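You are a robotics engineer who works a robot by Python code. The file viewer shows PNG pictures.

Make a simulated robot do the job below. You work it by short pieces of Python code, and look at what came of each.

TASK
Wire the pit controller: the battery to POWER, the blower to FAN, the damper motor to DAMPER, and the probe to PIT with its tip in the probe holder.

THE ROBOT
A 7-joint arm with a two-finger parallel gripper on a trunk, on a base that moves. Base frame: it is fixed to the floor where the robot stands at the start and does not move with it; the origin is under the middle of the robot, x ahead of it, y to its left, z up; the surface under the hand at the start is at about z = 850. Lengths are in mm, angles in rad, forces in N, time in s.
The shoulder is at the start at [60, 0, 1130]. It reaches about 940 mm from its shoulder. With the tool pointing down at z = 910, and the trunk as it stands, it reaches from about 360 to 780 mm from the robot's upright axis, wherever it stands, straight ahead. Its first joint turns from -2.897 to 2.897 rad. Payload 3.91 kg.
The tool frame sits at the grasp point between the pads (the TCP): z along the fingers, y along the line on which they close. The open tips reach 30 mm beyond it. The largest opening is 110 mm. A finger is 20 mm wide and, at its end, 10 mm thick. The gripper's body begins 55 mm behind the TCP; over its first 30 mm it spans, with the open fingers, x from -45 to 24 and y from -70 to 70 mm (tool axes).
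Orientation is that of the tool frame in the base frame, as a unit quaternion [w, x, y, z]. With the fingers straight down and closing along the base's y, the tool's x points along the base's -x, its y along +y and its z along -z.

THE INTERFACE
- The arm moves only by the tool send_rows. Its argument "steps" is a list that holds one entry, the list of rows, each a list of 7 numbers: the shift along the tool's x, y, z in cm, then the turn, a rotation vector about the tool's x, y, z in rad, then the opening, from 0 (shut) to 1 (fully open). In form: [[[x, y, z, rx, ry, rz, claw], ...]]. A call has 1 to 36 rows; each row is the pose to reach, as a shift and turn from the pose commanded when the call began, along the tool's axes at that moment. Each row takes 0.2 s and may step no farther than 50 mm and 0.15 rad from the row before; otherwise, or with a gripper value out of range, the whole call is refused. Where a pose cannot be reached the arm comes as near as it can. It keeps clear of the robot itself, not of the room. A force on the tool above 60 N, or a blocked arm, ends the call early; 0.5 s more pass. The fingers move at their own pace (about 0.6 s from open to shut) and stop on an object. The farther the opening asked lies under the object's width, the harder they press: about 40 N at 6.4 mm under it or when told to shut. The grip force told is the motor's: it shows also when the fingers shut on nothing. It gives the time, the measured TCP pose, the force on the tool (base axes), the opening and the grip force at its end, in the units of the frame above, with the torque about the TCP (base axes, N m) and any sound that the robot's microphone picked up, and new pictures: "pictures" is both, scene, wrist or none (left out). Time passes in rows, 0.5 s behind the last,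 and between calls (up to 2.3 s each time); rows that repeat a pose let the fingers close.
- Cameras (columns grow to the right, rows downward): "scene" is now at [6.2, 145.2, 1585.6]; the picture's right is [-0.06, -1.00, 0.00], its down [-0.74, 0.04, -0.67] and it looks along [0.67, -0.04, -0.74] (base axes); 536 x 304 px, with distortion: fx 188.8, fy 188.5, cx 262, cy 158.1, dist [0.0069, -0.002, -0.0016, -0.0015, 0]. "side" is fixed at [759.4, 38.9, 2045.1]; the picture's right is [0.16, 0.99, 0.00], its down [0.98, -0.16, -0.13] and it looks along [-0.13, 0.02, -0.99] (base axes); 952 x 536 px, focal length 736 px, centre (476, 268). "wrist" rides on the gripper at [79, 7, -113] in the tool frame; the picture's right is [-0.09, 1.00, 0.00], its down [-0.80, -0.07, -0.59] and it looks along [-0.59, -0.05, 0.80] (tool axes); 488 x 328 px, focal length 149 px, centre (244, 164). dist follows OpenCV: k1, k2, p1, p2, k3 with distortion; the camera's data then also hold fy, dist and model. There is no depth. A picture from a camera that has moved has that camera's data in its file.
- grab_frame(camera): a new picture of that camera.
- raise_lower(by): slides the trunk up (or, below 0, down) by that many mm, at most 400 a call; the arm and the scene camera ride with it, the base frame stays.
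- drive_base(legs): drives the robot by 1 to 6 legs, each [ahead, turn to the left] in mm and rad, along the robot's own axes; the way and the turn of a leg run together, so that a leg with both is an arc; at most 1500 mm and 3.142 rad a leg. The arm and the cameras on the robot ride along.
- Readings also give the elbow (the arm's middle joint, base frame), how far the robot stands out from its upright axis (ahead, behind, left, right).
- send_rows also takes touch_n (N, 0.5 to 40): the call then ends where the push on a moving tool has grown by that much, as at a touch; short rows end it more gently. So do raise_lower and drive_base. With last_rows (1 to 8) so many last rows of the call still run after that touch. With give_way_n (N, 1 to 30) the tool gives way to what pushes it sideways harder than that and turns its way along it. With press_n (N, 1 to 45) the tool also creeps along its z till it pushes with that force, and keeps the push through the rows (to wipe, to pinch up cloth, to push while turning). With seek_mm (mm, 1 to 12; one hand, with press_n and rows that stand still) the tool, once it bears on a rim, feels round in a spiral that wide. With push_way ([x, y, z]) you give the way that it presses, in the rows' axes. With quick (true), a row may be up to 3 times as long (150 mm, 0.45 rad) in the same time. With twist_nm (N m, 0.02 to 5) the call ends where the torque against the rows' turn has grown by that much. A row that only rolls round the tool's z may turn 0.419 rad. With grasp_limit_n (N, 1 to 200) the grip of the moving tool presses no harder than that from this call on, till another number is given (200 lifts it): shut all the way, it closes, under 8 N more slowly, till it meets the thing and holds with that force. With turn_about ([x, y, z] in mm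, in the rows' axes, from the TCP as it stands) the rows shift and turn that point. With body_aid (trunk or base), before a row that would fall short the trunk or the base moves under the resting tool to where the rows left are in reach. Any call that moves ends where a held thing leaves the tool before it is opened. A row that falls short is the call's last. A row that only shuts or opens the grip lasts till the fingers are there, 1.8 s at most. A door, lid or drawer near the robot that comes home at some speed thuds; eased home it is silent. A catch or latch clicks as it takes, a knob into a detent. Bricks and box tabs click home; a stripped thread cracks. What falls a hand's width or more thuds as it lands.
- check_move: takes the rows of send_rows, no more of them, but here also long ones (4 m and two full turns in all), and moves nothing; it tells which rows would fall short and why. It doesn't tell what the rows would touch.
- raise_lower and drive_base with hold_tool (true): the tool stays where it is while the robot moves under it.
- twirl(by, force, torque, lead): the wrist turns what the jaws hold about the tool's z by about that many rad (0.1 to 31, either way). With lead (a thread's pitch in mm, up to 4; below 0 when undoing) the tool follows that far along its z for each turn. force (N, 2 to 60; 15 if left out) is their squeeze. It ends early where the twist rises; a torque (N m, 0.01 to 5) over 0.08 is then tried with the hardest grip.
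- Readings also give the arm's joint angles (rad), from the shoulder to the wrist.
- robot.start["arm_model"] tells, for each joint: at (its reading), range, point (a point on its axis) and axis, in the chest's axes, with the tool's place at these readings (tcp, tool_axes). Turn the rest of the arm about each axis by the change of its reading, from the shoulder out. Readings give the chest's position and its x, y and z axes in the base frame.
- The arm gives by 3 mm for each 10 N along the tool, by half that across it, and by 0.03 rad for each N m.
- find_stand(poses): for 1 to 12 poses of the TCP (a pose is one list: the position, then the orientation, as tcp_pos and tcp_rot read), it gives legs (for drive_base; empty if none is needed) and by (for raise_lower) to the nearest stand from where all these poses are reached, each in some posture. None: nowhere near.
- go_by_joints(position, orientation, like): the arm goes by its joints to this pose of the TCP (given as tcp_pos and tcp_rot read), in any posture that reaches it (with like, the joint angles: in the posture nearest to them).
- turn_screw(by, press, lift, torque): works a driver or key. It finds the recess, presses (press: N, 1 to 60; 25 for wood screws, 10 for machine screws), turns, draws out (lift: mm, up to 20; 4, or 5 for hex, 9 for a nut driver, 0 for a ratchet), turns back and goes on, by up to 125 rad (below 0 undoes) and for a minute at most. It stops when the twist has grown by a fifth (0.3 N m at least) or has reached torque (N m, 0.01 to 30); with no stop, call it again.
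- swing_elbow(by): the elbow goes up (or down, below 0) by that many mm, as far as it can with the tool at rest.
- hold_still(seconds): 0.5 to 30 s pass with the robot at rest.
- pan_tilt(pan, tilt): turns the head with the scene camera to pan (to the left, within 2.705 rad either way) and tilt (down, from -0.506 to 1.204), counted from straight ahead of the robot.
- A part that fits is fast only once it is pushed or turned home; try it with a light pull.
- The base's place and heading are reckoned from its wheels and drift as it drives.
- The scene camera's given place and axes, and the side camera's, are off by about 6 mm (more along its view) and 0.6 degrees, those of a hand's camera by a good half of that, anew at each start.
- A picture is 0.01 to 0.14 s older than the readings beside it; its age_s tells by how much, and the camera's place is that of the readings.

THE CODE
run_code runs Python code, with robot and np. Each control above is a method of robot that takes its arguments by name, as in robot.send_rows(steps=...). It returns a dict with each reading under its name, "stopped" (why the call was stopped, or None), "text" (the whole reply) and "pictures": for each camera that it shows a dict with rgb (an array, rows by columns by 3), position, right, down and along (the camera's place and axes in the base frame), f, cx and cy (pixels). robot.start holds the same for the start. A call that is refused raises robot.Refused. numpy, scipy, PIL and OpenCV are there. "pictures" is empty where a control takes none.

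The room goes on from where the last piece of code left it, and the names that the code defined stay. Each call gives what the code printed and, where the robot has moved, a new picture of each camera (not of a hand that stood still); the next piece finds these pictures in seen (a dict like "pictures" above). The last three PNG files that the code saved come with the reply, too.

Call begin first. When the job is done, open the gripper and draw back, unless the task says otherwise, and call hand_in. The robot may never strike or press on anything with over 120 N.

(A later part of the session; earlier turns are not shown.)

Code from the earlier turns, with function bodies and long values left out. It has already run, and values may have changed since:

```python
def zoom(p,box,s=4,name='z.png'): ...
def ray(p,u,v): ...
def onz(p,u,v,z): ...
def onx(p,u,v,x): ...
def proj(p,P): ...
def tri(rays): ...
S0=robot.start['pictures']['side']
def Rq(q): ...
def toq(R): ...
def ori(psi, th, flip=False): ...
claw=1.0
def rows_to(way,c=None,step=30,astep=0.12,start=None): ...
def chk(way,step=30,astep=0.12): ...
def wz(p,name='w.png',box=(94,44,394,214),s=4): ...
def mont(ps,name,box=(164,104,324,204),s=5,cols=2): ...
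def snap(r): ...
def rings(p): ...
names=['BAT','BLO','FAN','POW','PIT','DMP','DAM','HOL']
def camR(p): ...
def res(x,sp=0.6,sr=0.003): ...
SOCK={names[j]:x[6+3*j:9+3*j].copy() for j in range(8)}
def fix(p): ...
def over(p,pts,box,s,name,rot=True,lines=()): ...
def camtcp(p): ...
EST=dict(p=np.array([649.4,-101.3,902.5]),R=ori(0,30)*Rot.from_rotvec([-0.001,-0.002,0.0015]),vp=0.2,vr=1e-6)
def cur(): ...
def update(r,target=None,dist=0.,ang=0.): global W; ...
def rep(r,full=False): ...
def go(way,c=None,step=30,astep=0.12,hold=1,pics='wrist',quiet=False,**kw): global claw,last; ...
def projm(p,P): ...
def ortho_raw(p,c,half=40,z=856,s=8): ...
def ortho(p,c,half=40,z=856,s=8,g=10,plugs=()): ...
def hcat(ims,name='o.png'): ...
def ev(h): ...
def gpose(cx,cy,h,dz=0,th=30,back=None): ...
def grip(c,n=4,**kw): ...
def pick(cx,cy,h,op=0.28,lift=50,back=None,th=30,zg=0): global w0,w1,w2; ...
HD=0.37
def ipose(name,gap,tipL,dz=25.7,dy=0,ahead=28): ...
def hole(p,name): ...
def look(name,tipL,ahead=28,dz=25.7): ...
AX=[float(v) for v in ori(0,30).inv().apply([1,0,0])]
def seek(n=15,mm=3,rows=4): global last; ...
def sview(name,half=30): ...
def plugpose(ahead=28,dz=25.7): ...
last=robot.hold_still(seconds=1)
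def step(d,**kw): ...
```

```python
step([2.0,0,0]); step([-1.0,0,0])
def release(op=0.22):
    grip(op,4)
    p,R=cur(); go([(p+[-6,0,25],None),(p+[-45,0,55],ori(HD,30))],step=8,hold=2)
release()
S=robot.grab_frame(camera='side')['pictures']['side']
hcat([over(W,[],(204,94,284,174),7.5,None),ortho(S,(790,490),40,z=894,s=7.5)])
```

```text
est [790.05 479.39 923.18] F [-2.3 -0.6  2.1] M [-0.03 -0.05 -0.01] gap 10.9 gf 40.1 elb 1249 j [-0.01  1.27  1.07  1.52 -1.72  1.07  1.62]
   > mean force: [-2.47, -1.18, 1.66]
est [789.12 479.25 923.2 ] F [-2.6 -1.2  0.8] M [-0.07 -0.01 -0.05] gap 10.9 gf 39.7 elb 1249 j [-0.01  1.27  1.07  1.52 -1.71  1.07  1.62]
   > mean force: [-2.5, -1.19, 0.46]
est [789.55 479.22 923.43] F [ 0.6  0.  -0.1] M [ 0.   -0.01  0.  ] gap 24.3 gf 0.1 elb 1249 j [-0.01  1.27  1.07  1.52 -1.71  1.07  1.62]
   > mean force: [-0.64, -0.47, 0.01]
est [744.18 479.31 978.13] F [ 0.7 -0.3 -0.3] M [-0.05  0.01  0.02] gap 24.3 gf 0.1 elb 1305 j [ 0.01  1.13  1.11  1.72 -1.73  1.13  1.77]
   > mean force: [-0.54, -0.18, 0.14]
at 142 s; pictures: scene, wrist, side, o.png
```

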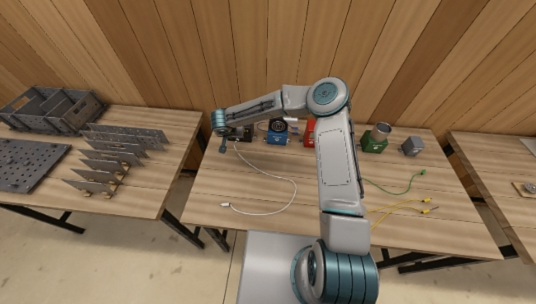

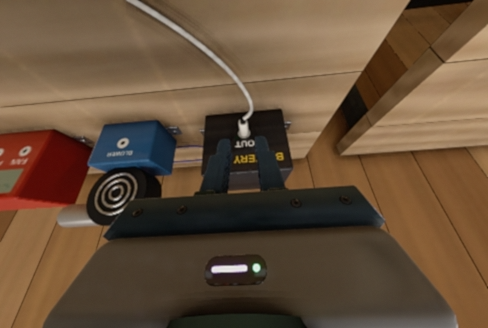

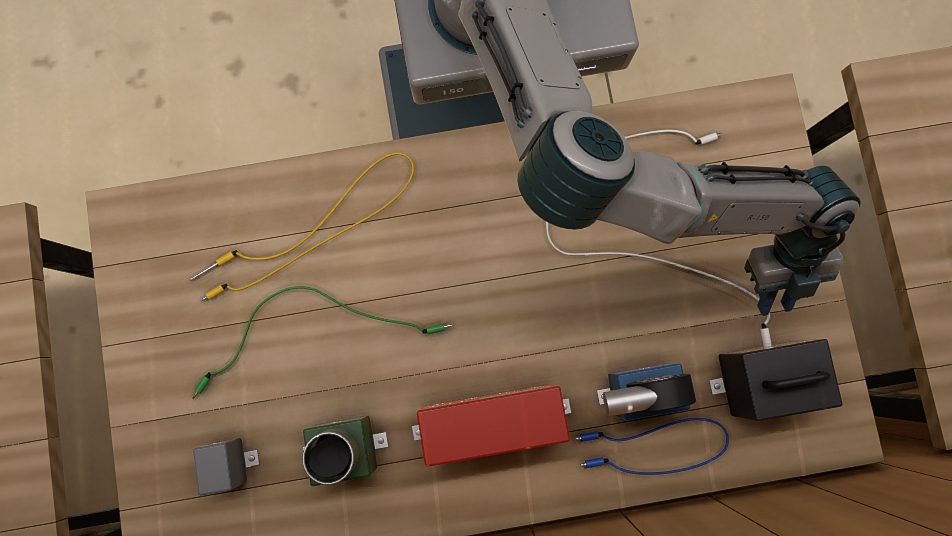

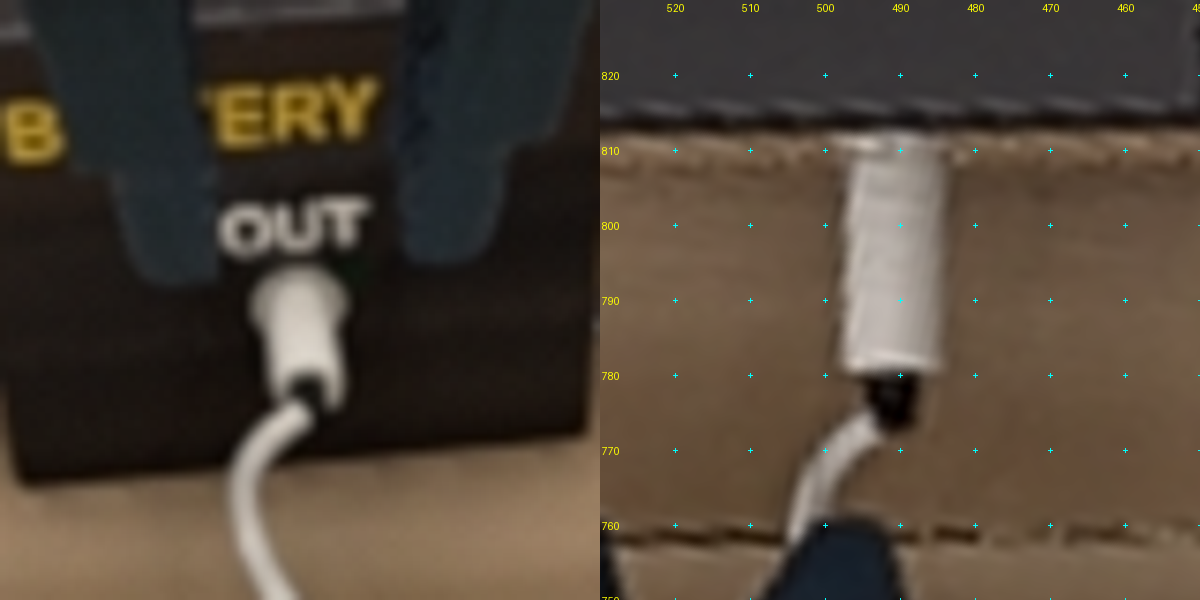

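```python
way=[((650,470,1000),ori(30,30)),((470,445,960),ori(102,30)),((468,448,912),None)]
chk(way)
go(way,c=0.35,step=25,hold=2)
hcat([ortho(W,(464,470),35,s=9,plugs=[(464.3,470,102)])])
```

```text
every row is in reach
est [469.23 448.58 913.46] F [ 0.3  0.1 -0.2] M [ 0.   -0.01  0.  ] gap 38.6 gf 0.0 elb 1298 j [ 0.24  1.14  1.09  2.38 -1.91  0.44  0.52]
   > mean force: [0.26, 0.03, -0.53]
at 146 s; pictures: scene, wrist, side, o.png
```

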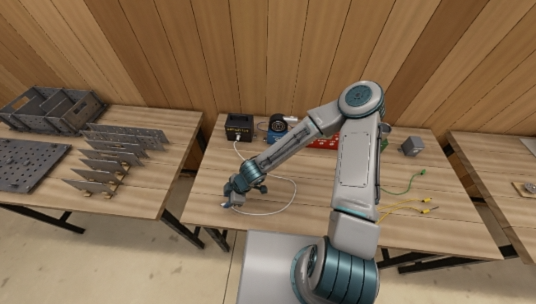

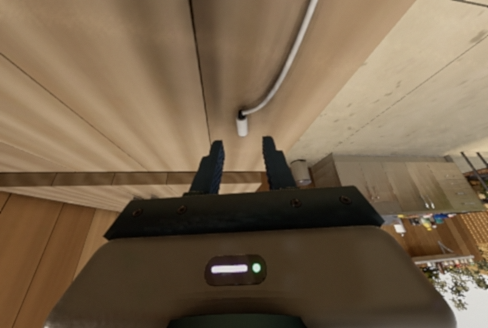

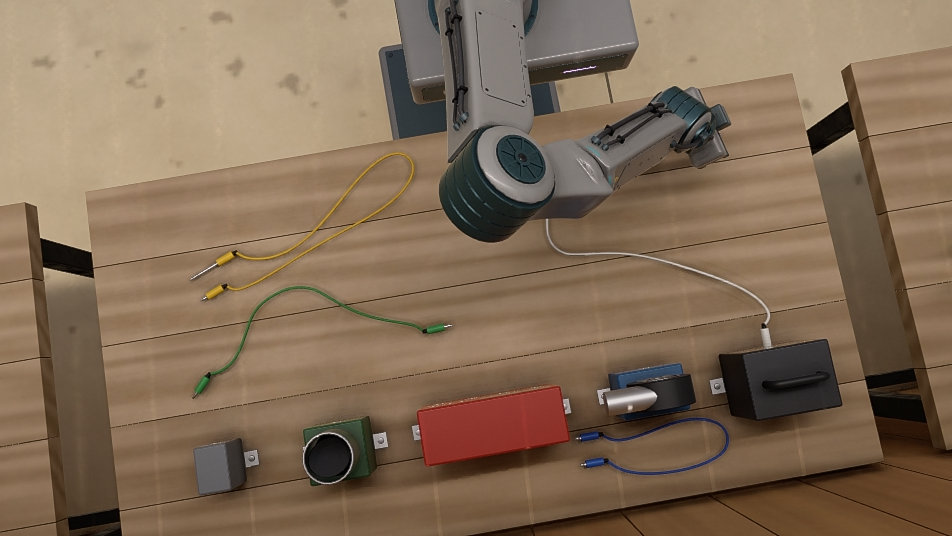

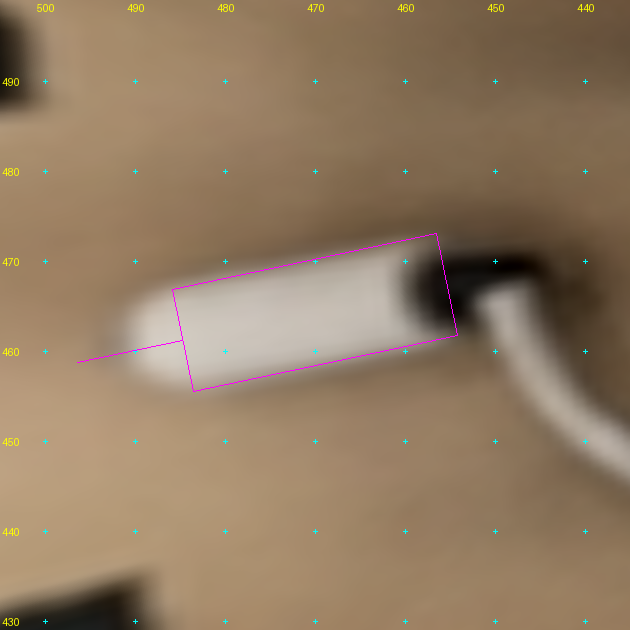

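```python
pick(464.3,469.5,101.5,lift=60)
```

```text
est [466.39 456.97 881.65] F [0.6 0.3 3. ] M [0.03 0.04 0.  ] gap 30.8 gf 0.0 elb 1254 j [ 0.21  1.26  1.06  2.36 -2.07  0.53  0.62]
   > mean force: [0.25, -0.11, 1.33]
est [466.14 456.64 881.53] F [0.2 0.1 0.1] M [-0.01 -0.03  0.02] gap 10.7 gf 39.9 elb 1257 j [ 0.21  1.25  1.05  2.36 -2.06  0.52  0.61]
   > mean force: [0.31, -0.11, 0.65]
est [465.81 456.61 941.47] F [ 0.  -0.7 -0.7] M [-0.01 -0.04  0.04] gap 10.7 gf 40.1 elb 1328 j [ 0.23  1.06  1.14  2.39 -1.8   0.43  0.51]
   > mean force: [-0.31, -0.09, 0.13]
at 152 s; pictures: scene, wrist, side, m.png
```

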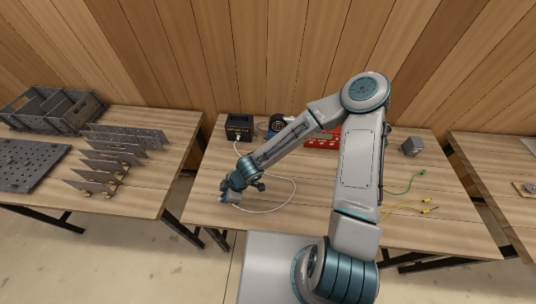

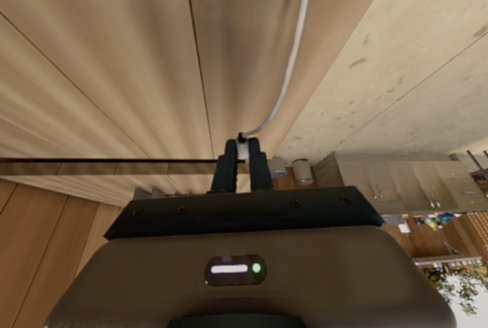

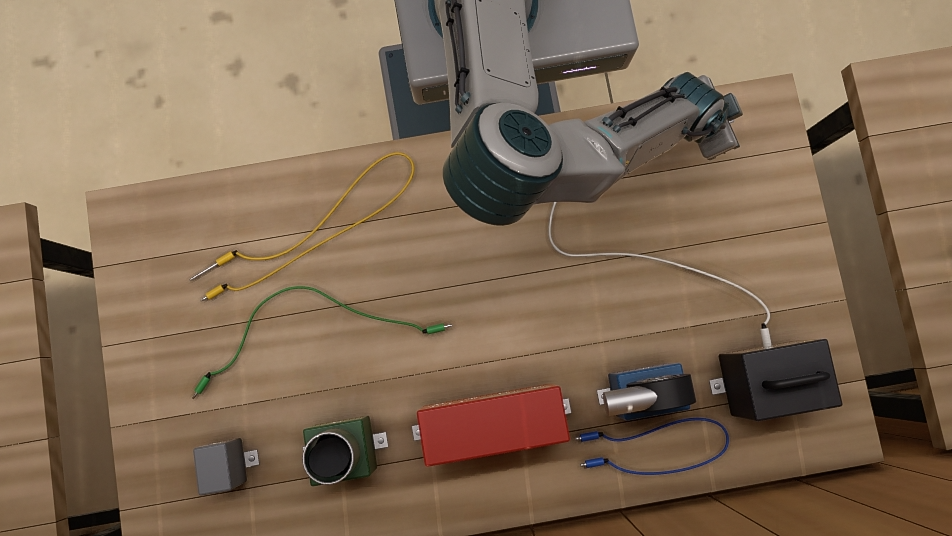

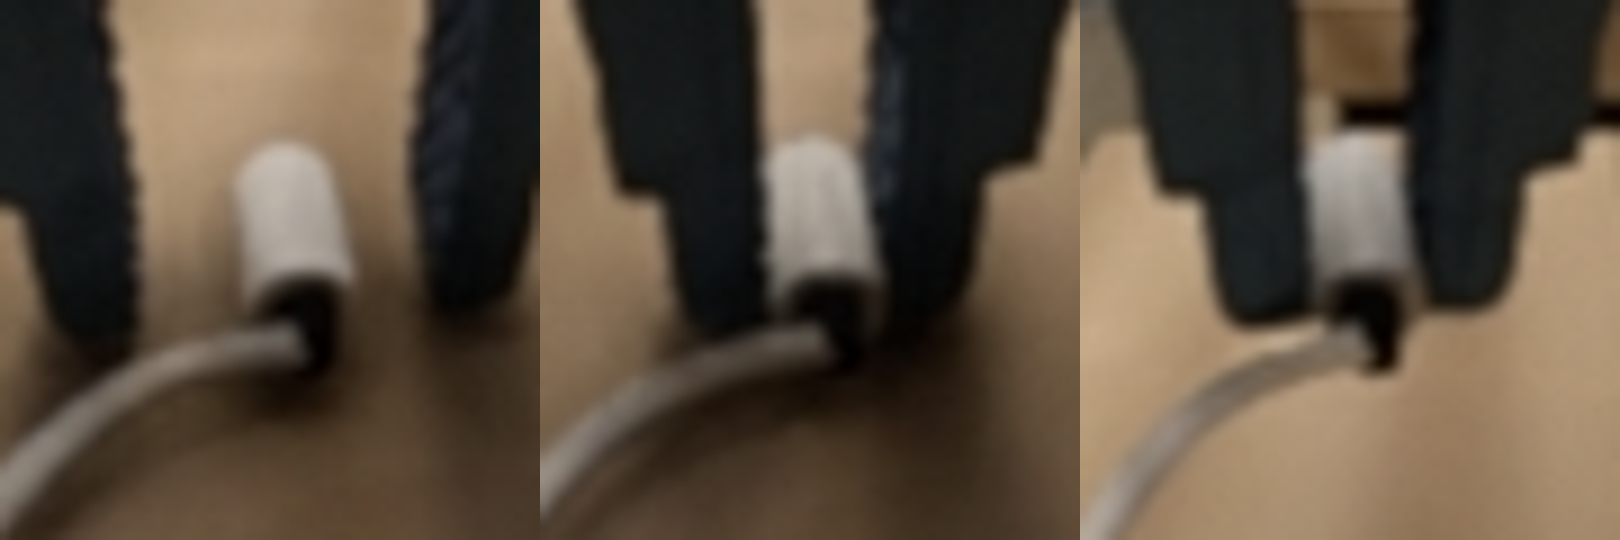

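```python
way=[((480,420,1030),ori(90,30)),((560,220,1060),ori(50,30)),((640,60,1020),ori(0,30)),((700,60,960),ori(0,30))]
chk(way)
go(way,step=22,astep=0.1,hold=2)
```

```text
would fall short: row 8, 9, 10, 11, 12, 13, 14, 15, 16, 17, 18 (row 8: joint 4 at its end (1 is at the shoulder); short by 26.0 mm and 0.087 rad; another posture of the arm reaches the last pose; with body_aid the robot looks for a place from which the rows are in reach)
   !! off target by [-190.5   290.48   79.44]
est [ 509.5   350.48 1039.44] F [ 0.  -0.5  0. ] M [-0.02 -0.02  0.  ] gap 10.7 gf 39.8 elb 1432 j [ 0.78  0.76  1.48  2.56 -1.42  0.38  0.52]
   > out of reach, approached as far as the arm can: row 9 (row 9: joint 4 at its end (1 is at the shoulder); short by 10.0 mm and 0.035 rad)
at 154 s; pictures: scene, wrist, side
```

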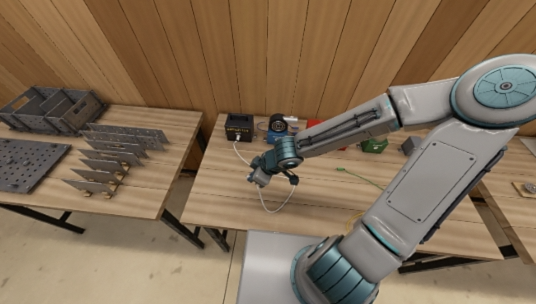

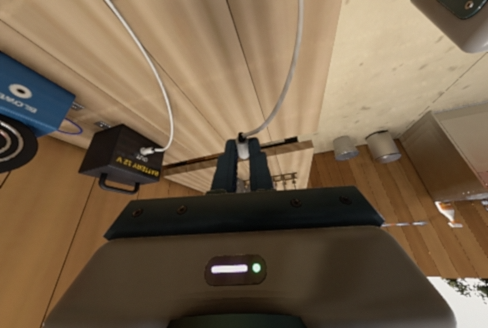

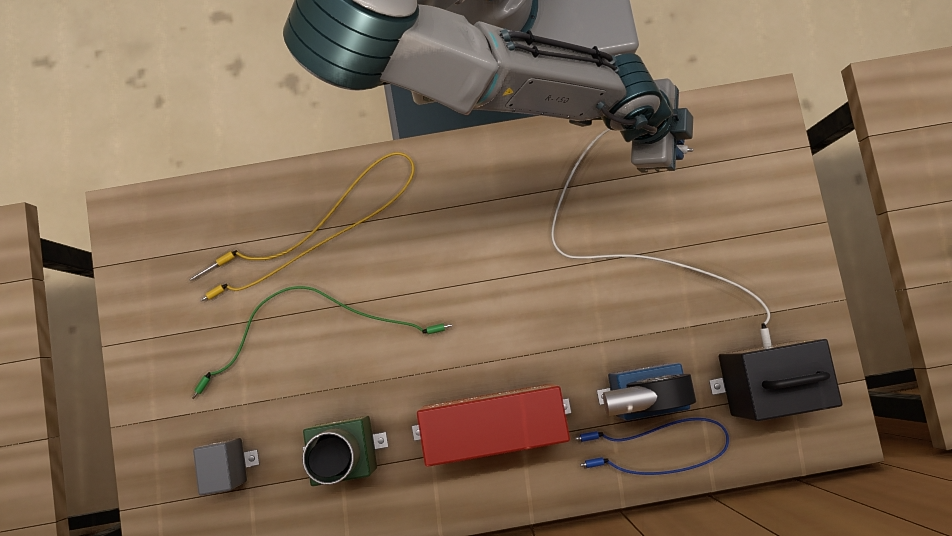

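```python
def ok(way,step=30,astep=0.12):
    if isinstance(way,tuple): way=[way]
    t=robot.check_move(steps=[rows_to(way,None,step,astep)])['text']
    if 'every row is in reach' not in t: print(t); return False
    return True
def cgo(way,step=25,astep=0.1,**kw):
    assert ok(way,step,astep),'not in reach'
    return go(way,step=step,astep=astep,**kw)
cgo([((640,340,1050),ori(65,30)),((710,170,1050),ori(25,30)),((720,64,980),ori(0,30))],step=20,hold=2)
```

```text
est [718.79  63.18 980.7 ] F [0.9 0.9 0.4] M [-0.04 -0.02 -0.03] gap 10.7 gf 40.7 elb 1403 j [ 1.01  0.81  1.01  2.25 -1.96  0.53  1.52]
   > mean force: [0.24, -0.43, -0.64]
at 159 s; pictures: scene, wrist, side
```

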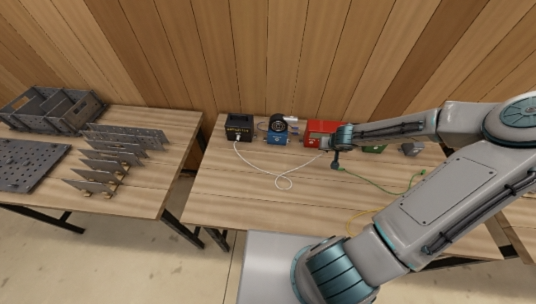

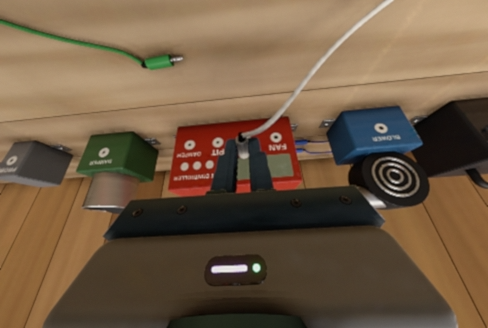

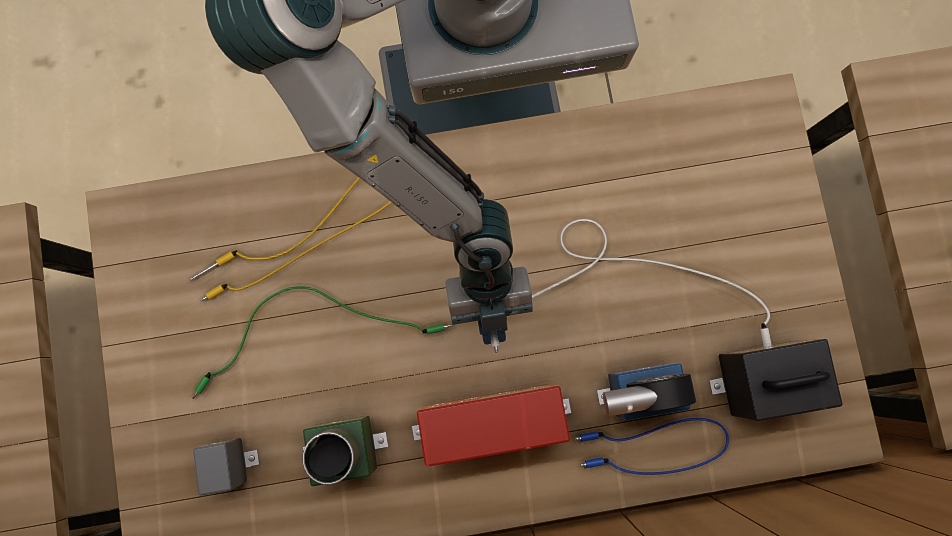

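```python
P,R=ipose('POW',20,9,dz=26.5)
cgo((P,R),step=15,hold=2); go((P,R),hold=2)
Q=look('POW',9)
```

```text
est [761.74  63.64 921.22] F [-0.3 -0.4 -0.3] M [ 0.01 -0.02  0.02] gap 10.7 gf 40.0 elb 1345 j [ 0.9   1.    0.92  2.09 -2.05  0.57  1.5 ]
   > mean force: [0.31, 0.23, -0.32]
est [761.57  63.67 920.68] F [ 0.4 -0.8  0.4] M [0.01 0.02 0.02] gap 10.7 gf 40.0 elb 1342 j [ 0.9   1.    0.92  2.1  -2.05  0.57  1.51]
   > mean force: [0.01, 0.58, 0.1]
hole px 247.9 161.6 pred 245.8 162.7 diff mm [ 0.    2.76 -1.41]
tip [798.51  63.92 894.9 ] tip-hole [-19.93  -3.37   2.62]
at 162 s; pictures: scene, wrist, side, o.png
```

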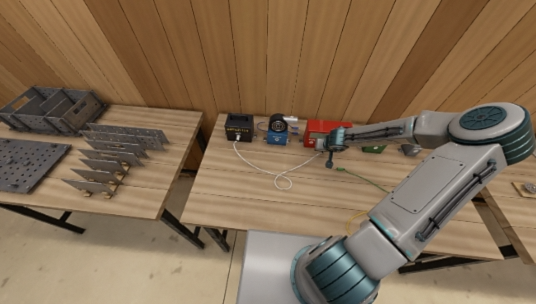

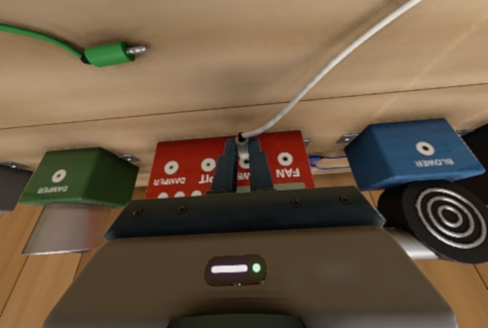

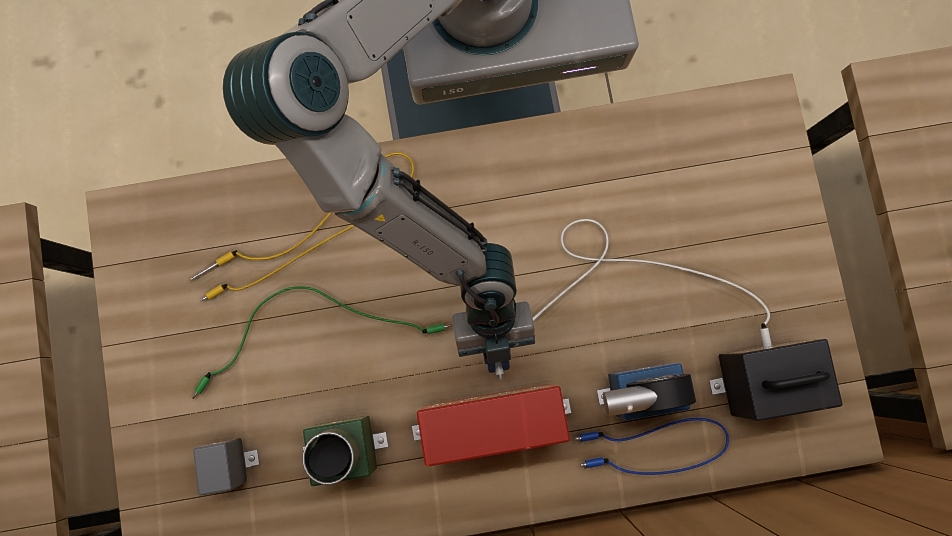

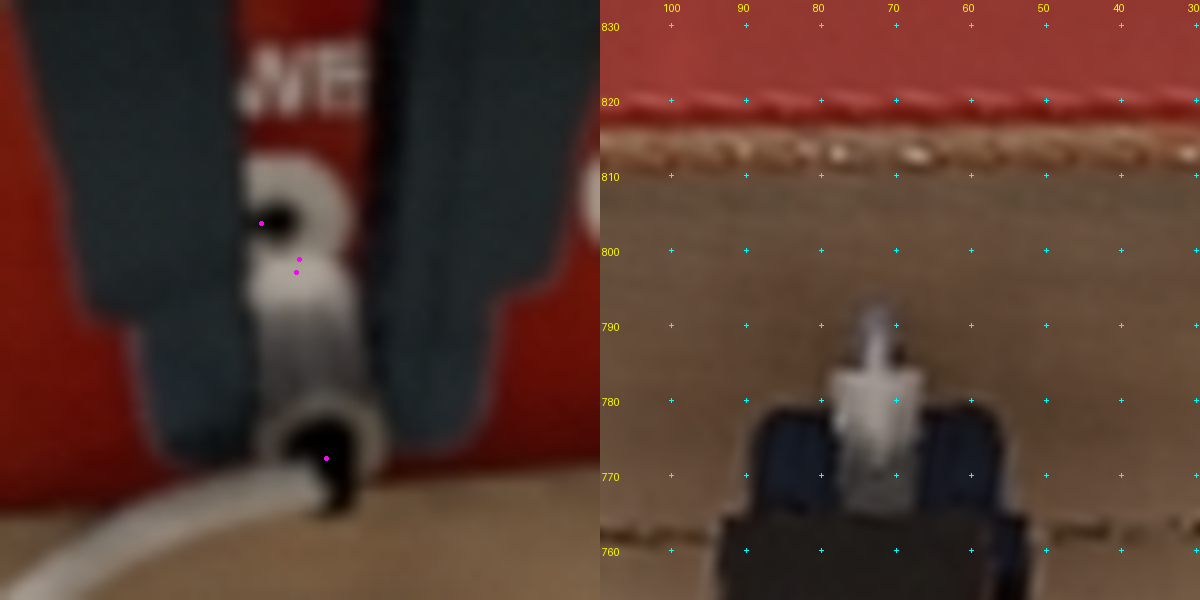

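```python
def ringerr(p,verbose=True):
    ds=[]
    for u,v,a in rings(p):
        for n_ in names:
            Q=onx(p,u+.5,v+.5,SOCK[n_][0]); d=Q-SOCK[n_]
            if np.linalg.norm(d)<4:
                ds.append((n_,d,a))
                if verbose: print(n_,d,a)
    return ds
ringerr(W); print(onx(W,246.3,161.9,SOCK['POW'][0])-SOCK['POW'])
def feed(name,tipL,dy,dz,ahead=28,touch=4,extra=2):
    go(ipose(name,4,tipL,dz=dz,dy=dy,ahead=ahead),step=8,hold=2)
    r=go(ipose(name,-(tipL+extra),tipL,dz=dz,dy=dy,ahead=ahead),step=1 if tipL<20 else 2,touch_n=touch,hold=0)
    print('tip depth',cur()[0][0]+ahead+tipL-SOCK[name][0])
feed('POW',9,0.5,25.3,28.8)
sview('POW')
```

```text
BLO [ 0.    0.66 -1.11] 177
FAN [ 0.    0.63 -1.24] 138
PIT [ 0.    0.59 -1.34] 129
DMP [ 0.    0.65 -1.33] 124
DAM [ 0.    0.48 -1.58] 113
[ 0.    0.67 -1.16]
est [776.77  65.17 919.24] F [-1.1  0.1 -0.6] M [-0.04 -0.01 -0.01] gap 10.7 gf 39.8 elb 1336 j [ 0.86  1.01  0.9   2.04 -2.02  0.56  1.48]
   > mean force: [0.21, 0.03, -0.59]
est [782.55  63.83 917.85] F [-0.2 -2.9 -0.2] M [-0.04 -0.01 -0.11] gap 10.7 gf 40.7 elb 1334 j [ 0.86  1.02  0.9   2.03 -2.02  0.56  1.48]
   > stopped in row 8: the force on the tool changed by as much as was asked; the commanded pose now lies on the row's line, as far along as the tool got
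tip depth 1.9108019561203946
at 165 s; pictures: scene, wrist, side, o.png
```

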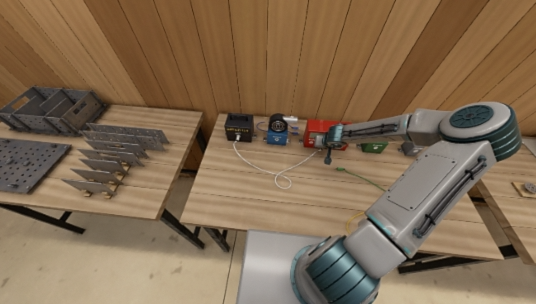

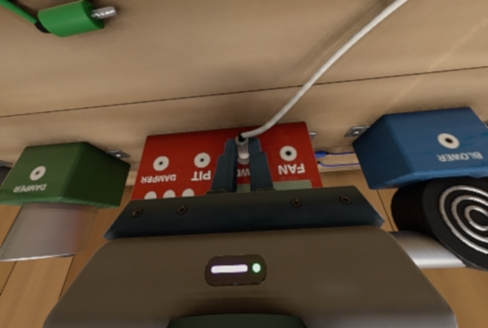

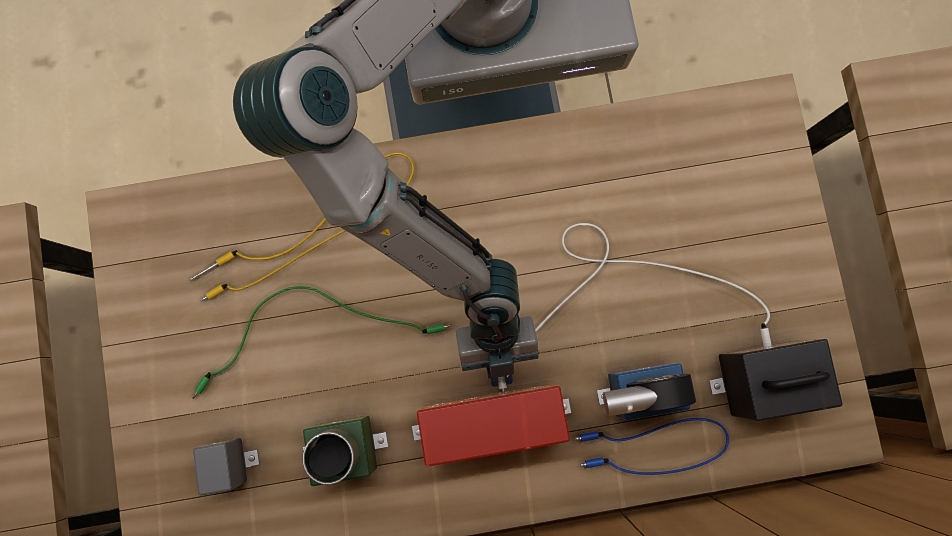

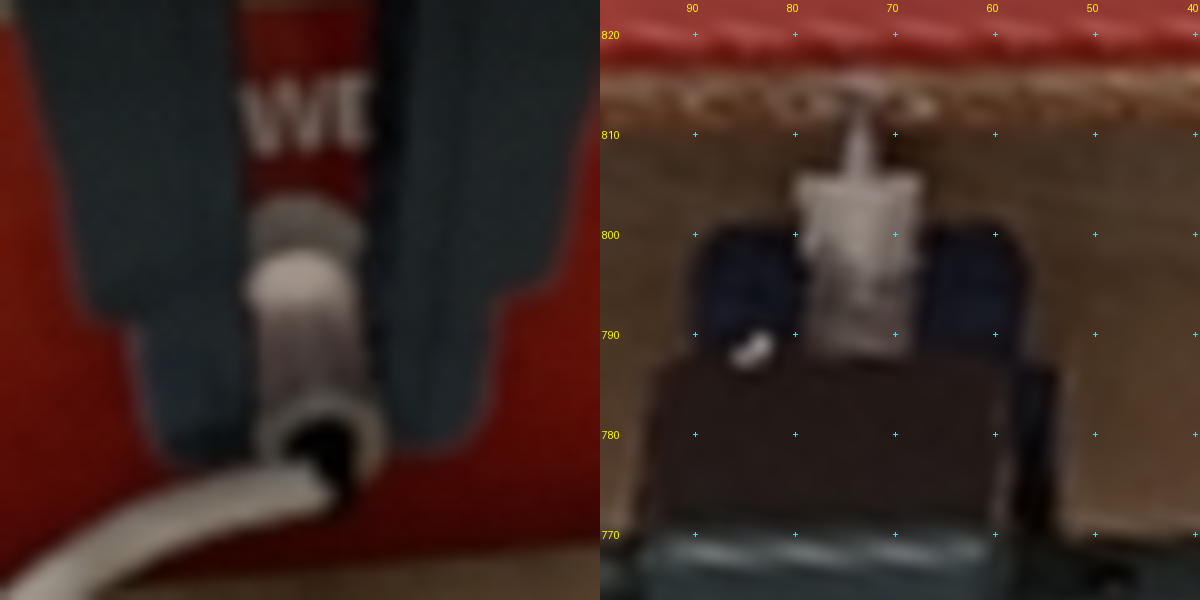

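```python
step([0,-0.7,0])
r=go((cur()[0]+ev(HD)*10,None),step=0.8,touch_n=12,hold=0)
print('tip depth',cur()[0][0]+37.8-SOCK['POW'][0]); plugpose(28.8,25.3)
sview('POW')
```

```text
est [782.55  63.52 917.86] F [ 0.7 -2.8 -0.5] M [-0.07 -0.01 -0.11] gap 10.7 gf 39.8 elb 1334 j [ 0.86  1.02  0.9   2.03 -2.02  0.56  1.48]
   > mean force: [0.41, -2.48, 0.08]
est [786.28  64.75 919.17] F [-3.1 -2.7 -2.4] M [-0.09  0.11 -0.09] gap 10.6 gf 40.5 elb 1336 j [ 0.84  1.01  0.89  2.01 -1.98  0.56  1.45]
   > stopped in row 13: the force on the tool changed by as much as was asked; the commanded pose now lies on the row's line, as far along as the tool got
tip depth 5.643376412913199
front [814.86  64.5  893.62] rot(deg) xyz [-0.24  0.49 -0.29]
at 169 s; pictures: scene, wrist, side, o.png
```

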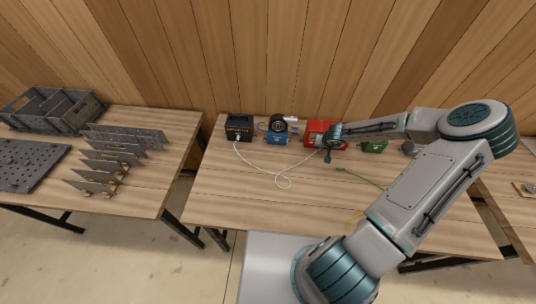

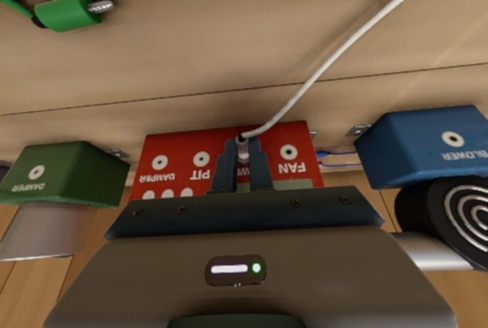

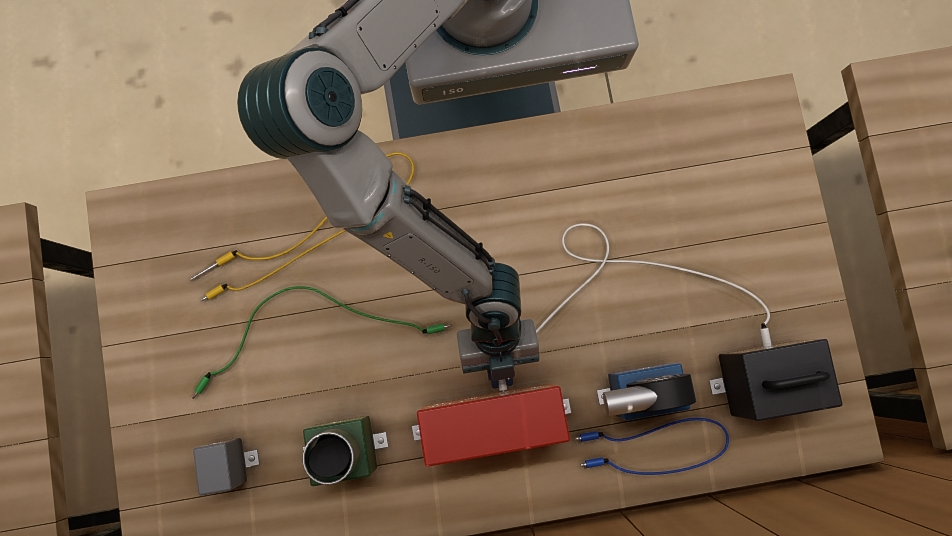

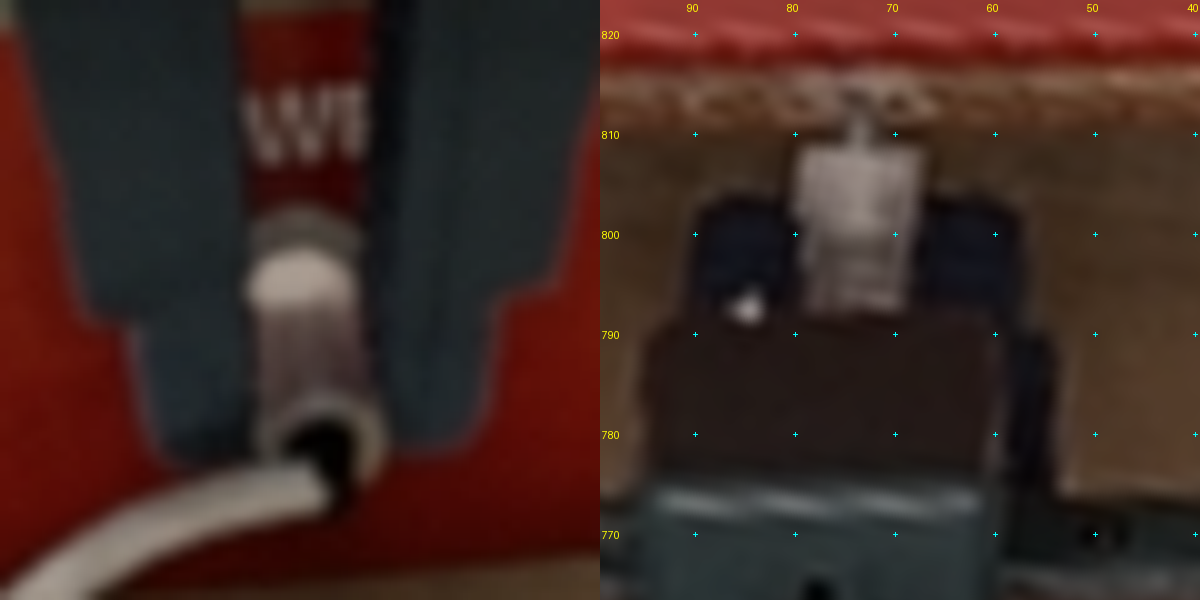

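```python
step([0,-0.9,-0.6])
r=go((cur()[0]+ev(HD)*11,None),step=0.8,touch_n=18,hold=0)
print('tip depth',cur()[0][0]+37.8-SOCK['POW'][0]); plugpose(28.8,25.3)
sview('POW')
```

```text
est [786.05  63.73 918.67] F [-4.5 -2.1 -1.8] M [-0.02  0.14 -0.05] gap 10.6 gf 39.7 elb 1336 j [ 0.84  1.02  0.89  2.01 -1.98  0.55  1.45]
   > mean force: [-4.56, -1.43, -1.71]
   !! off target by [-7.01  0.57  0.24]
est [790.04  64.37 918.92] F [-18.8  -1.5  -0.7] M [0.   0.52 0.04] gap 10.6 gf 40.3 elb 1337 j [ 0.82  1.01  0.88  1.98 -1.93  0.54  1.4 ]
   > heard: snap
tip depth 9.402183902452634
front [818.36  64.34 893.08] rot(deg) xyz [-0.17  1.07  0.08]
at 173 s; pictures: scene, wrist, side, o.png
```

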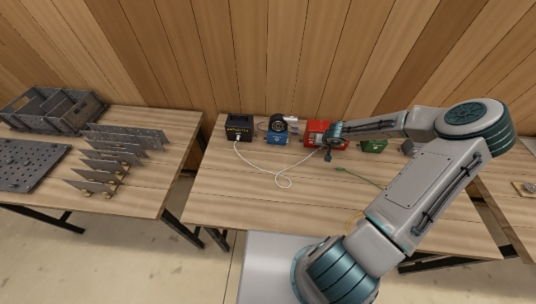

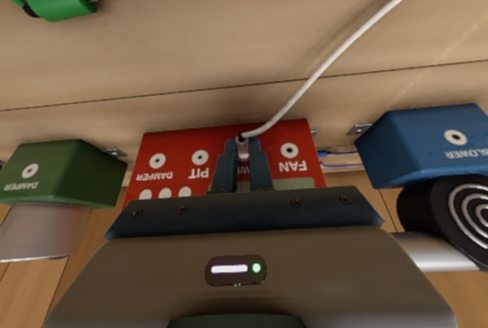

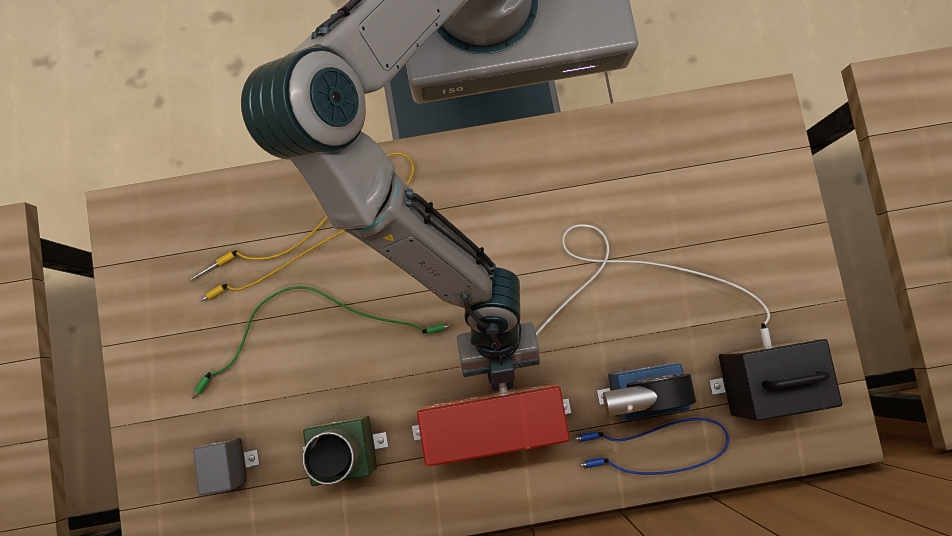

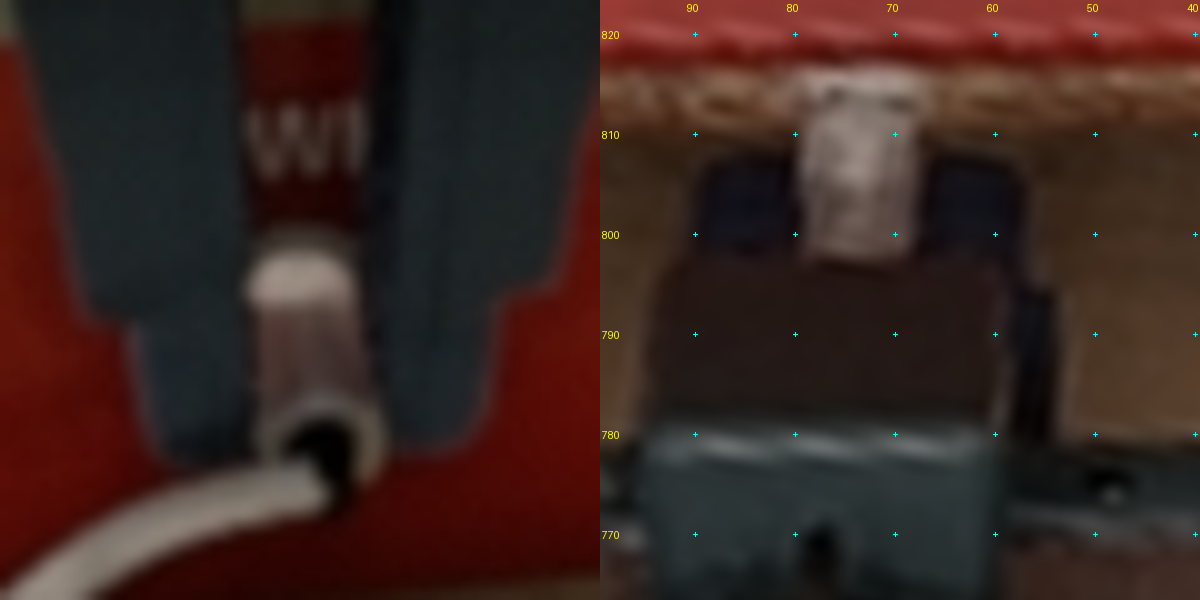

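```python
def nudge(d,hold=3):
    global last
    l=cur()[1].inv().apply(np.array(d,float))/10
    last=robot.send_rows(steps=[[[float(v) for v in l]+[0,0,0,claw]]*hold],pictures='wrist'); update(last)
    f=np.array(last.get('mean force',last['force'])); print('  nudge',d,'est',EST['p'],'meanF',f,[l for l in last['text'].split('\n') if 'heard' in l or 'stopp' in l]); return f
def unload(pull=1.8,nmax=10):
    f=np.array(last['force'])
    for i in range(nmax):
        d=float(np.clip((f[0]-pull-0.4)*0.25,-3,-0.6)); f=nudge([round(d,1),0,0])
        if f[0]>pull: break
    nudge([1.2,0,0])
unload()
```

```text
nudge [-3.0, 0, 0] est [790.08  63.87 918.46] meanF [-11.56  -0.62  -1.19] []
  nudge [-3.0, 0, 0] est [790.04  64.41 919.19] meanF [-3.96 -1.62 -3.4 ] []
  nudge [-1.5, 0, 0] est [789.36  63.79 918.34] meanF [-2.08 -1.11 -1.99] []
  nudge [-1.1, 0, 0] est [789.18  63.46 918.4 ] meanF [ 1.5  -0.64 -2.83] []
  nudge [-0.6, 0, 0] est [789.34  64.38 918.63] meanF [ 2.22  1.07 -4.68] []
  nudge [1.2, 0, 0] est [789.37  63.62 918.76] meanF [ 0.43  2.27 -4.3 ] []
at 177 s; pictures: scene, wrist, side
```

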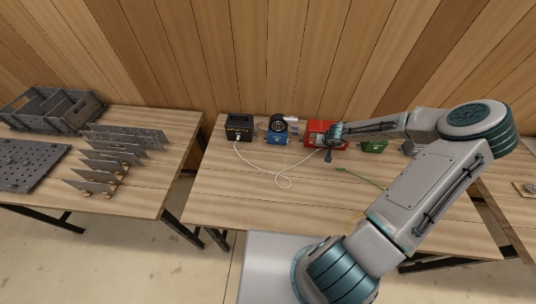

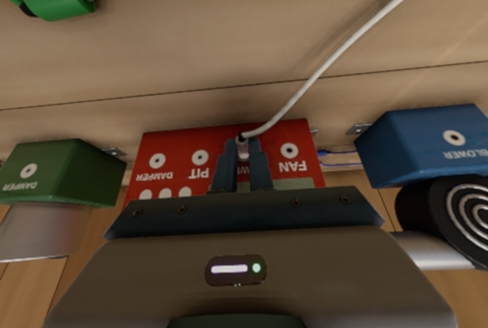

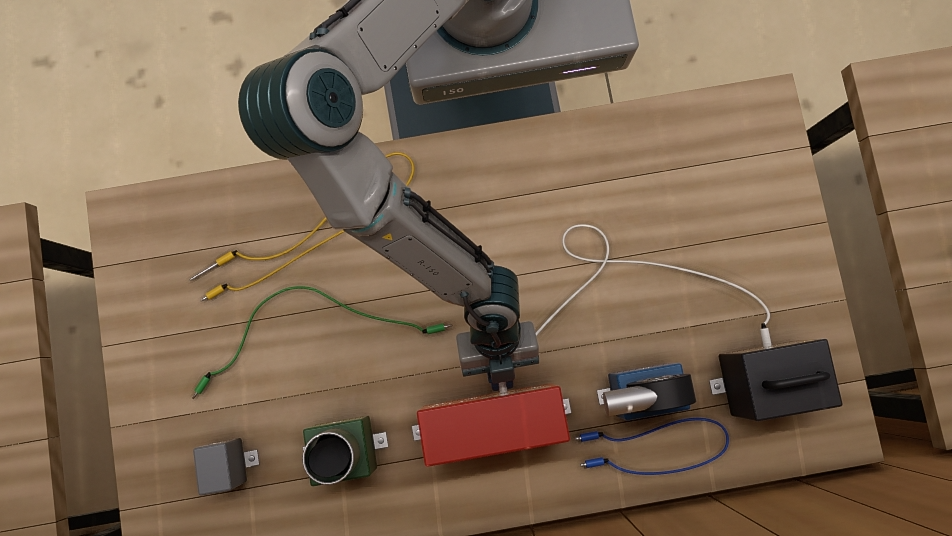

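```python
nudge([0.6,0,-0.6]); release()
S=robot.grab_frame(camera='side')['pictures']['side']
a=over(W,[],(204,94,284,174),7.5,None)
hcat([a,ortho(S0,(900,230),110,z=856,s=3.5,g=20)])
# heights of nearby things from the two fixed views
print('ctl top corner',tri([ray(S0,569,441),ray(robot.start['pictures']['scene'],253.2,115.5)]))
```

```text
nudge [0.6, 0, -0.6] est [789.38  64.11 918.65] meanF [-2.77  0.89 -2.75] []
est [789.83  63.46 919.3 ] F [0.1 0.1 0. ] M [0.03 0.03 0.01] gap 24.5 gf 0.1 elb 1337 j [ 0.84  1.02  0.89  2.   -1.99  0.55  1.45]
   > mean force: [-0.38, 0.05, -0.47]
est [745.09  63.84 973.84] F [-0.2  0.2  0.3] M [ 0.    0.05 -0.02] gap 24.5 gf 0.0 elb 1393 j [ 0.94  0.84  0.96  2.17 -1.92  0.51  1.46]
   > mean force: [-0.29, 0.15, 0.17]
ctl top corner (array([891.55, 147.44, 963.25]), [5.26409364149547, 5.264093641495503])
at 182 s; pictures: scene, wrist, side, o.png
```

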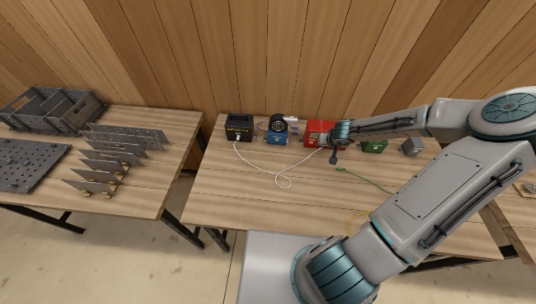

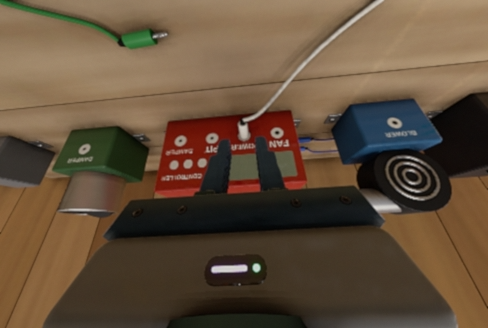

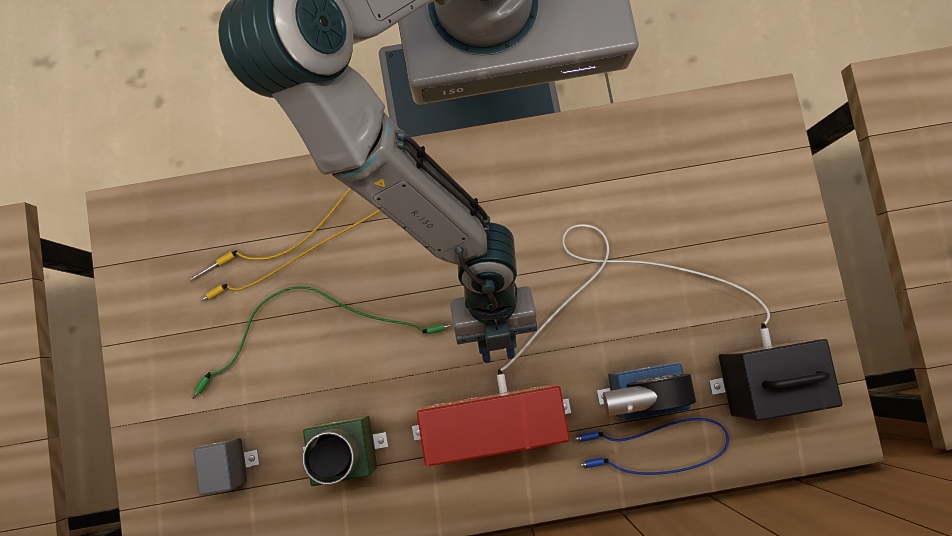

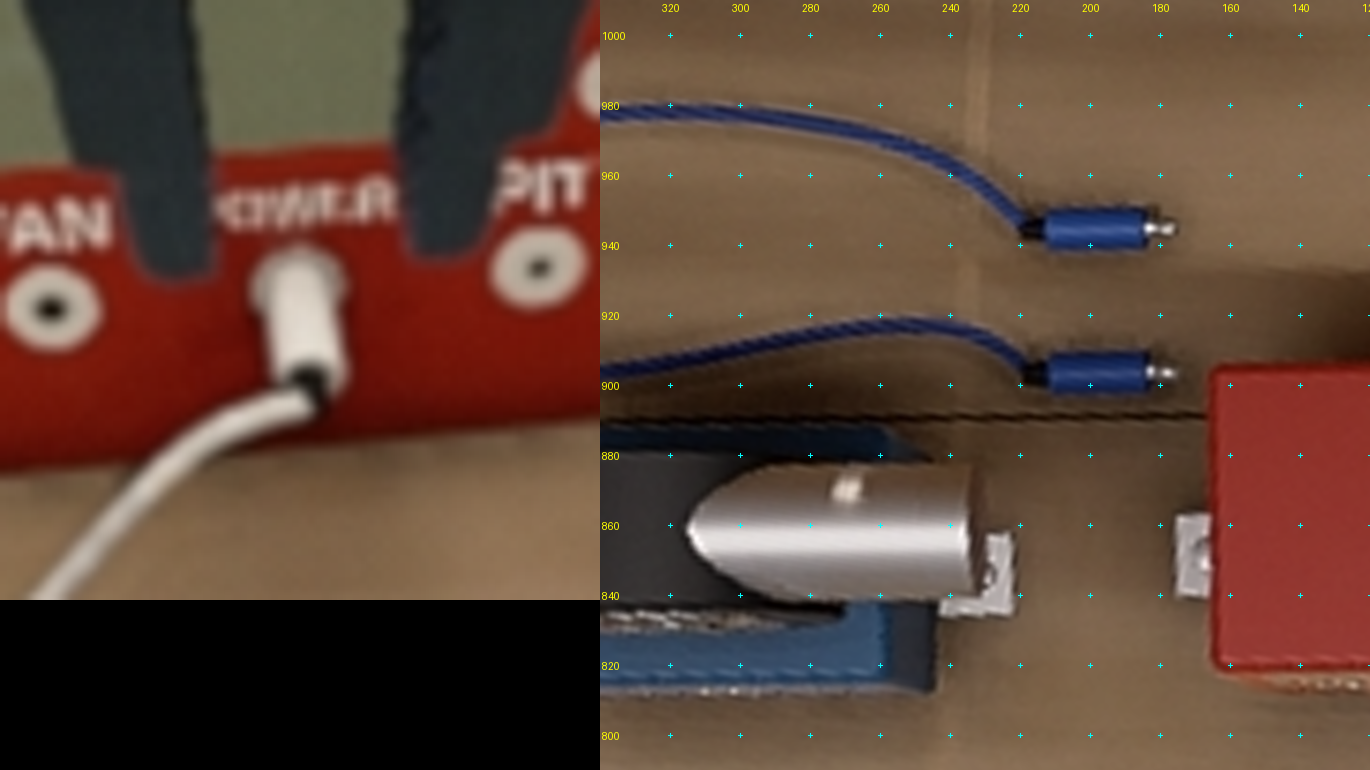

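```python
way=[((720,100,1090),ori(-20,20)),((800,170,1110),ori(-90,0)),((935,189,1080),ori(-90,0))]
cgo(way,step=25,hold=2,c=0.28)
wb=W
wz(W,'w.png',(44,0,444,220),3)
hcat([ortho(W,(930,200),60,s=6,plugs=[(951,189,-90)])])
```

```text
est [ 936.92  190.3  1079.73] F [ 0.   0.4 -0.2] M [-0.04  0.    0.  ] gap 30.7 gf 0.1 elb 1289 j [ 0.17  1.15  0.82  0.69 -0.73  1.48  1.9 ]
   > mean force: [0.64, 0.08, 0.0]
at 188 s; pictures: scene, wrist, side, w.png, o.png
```

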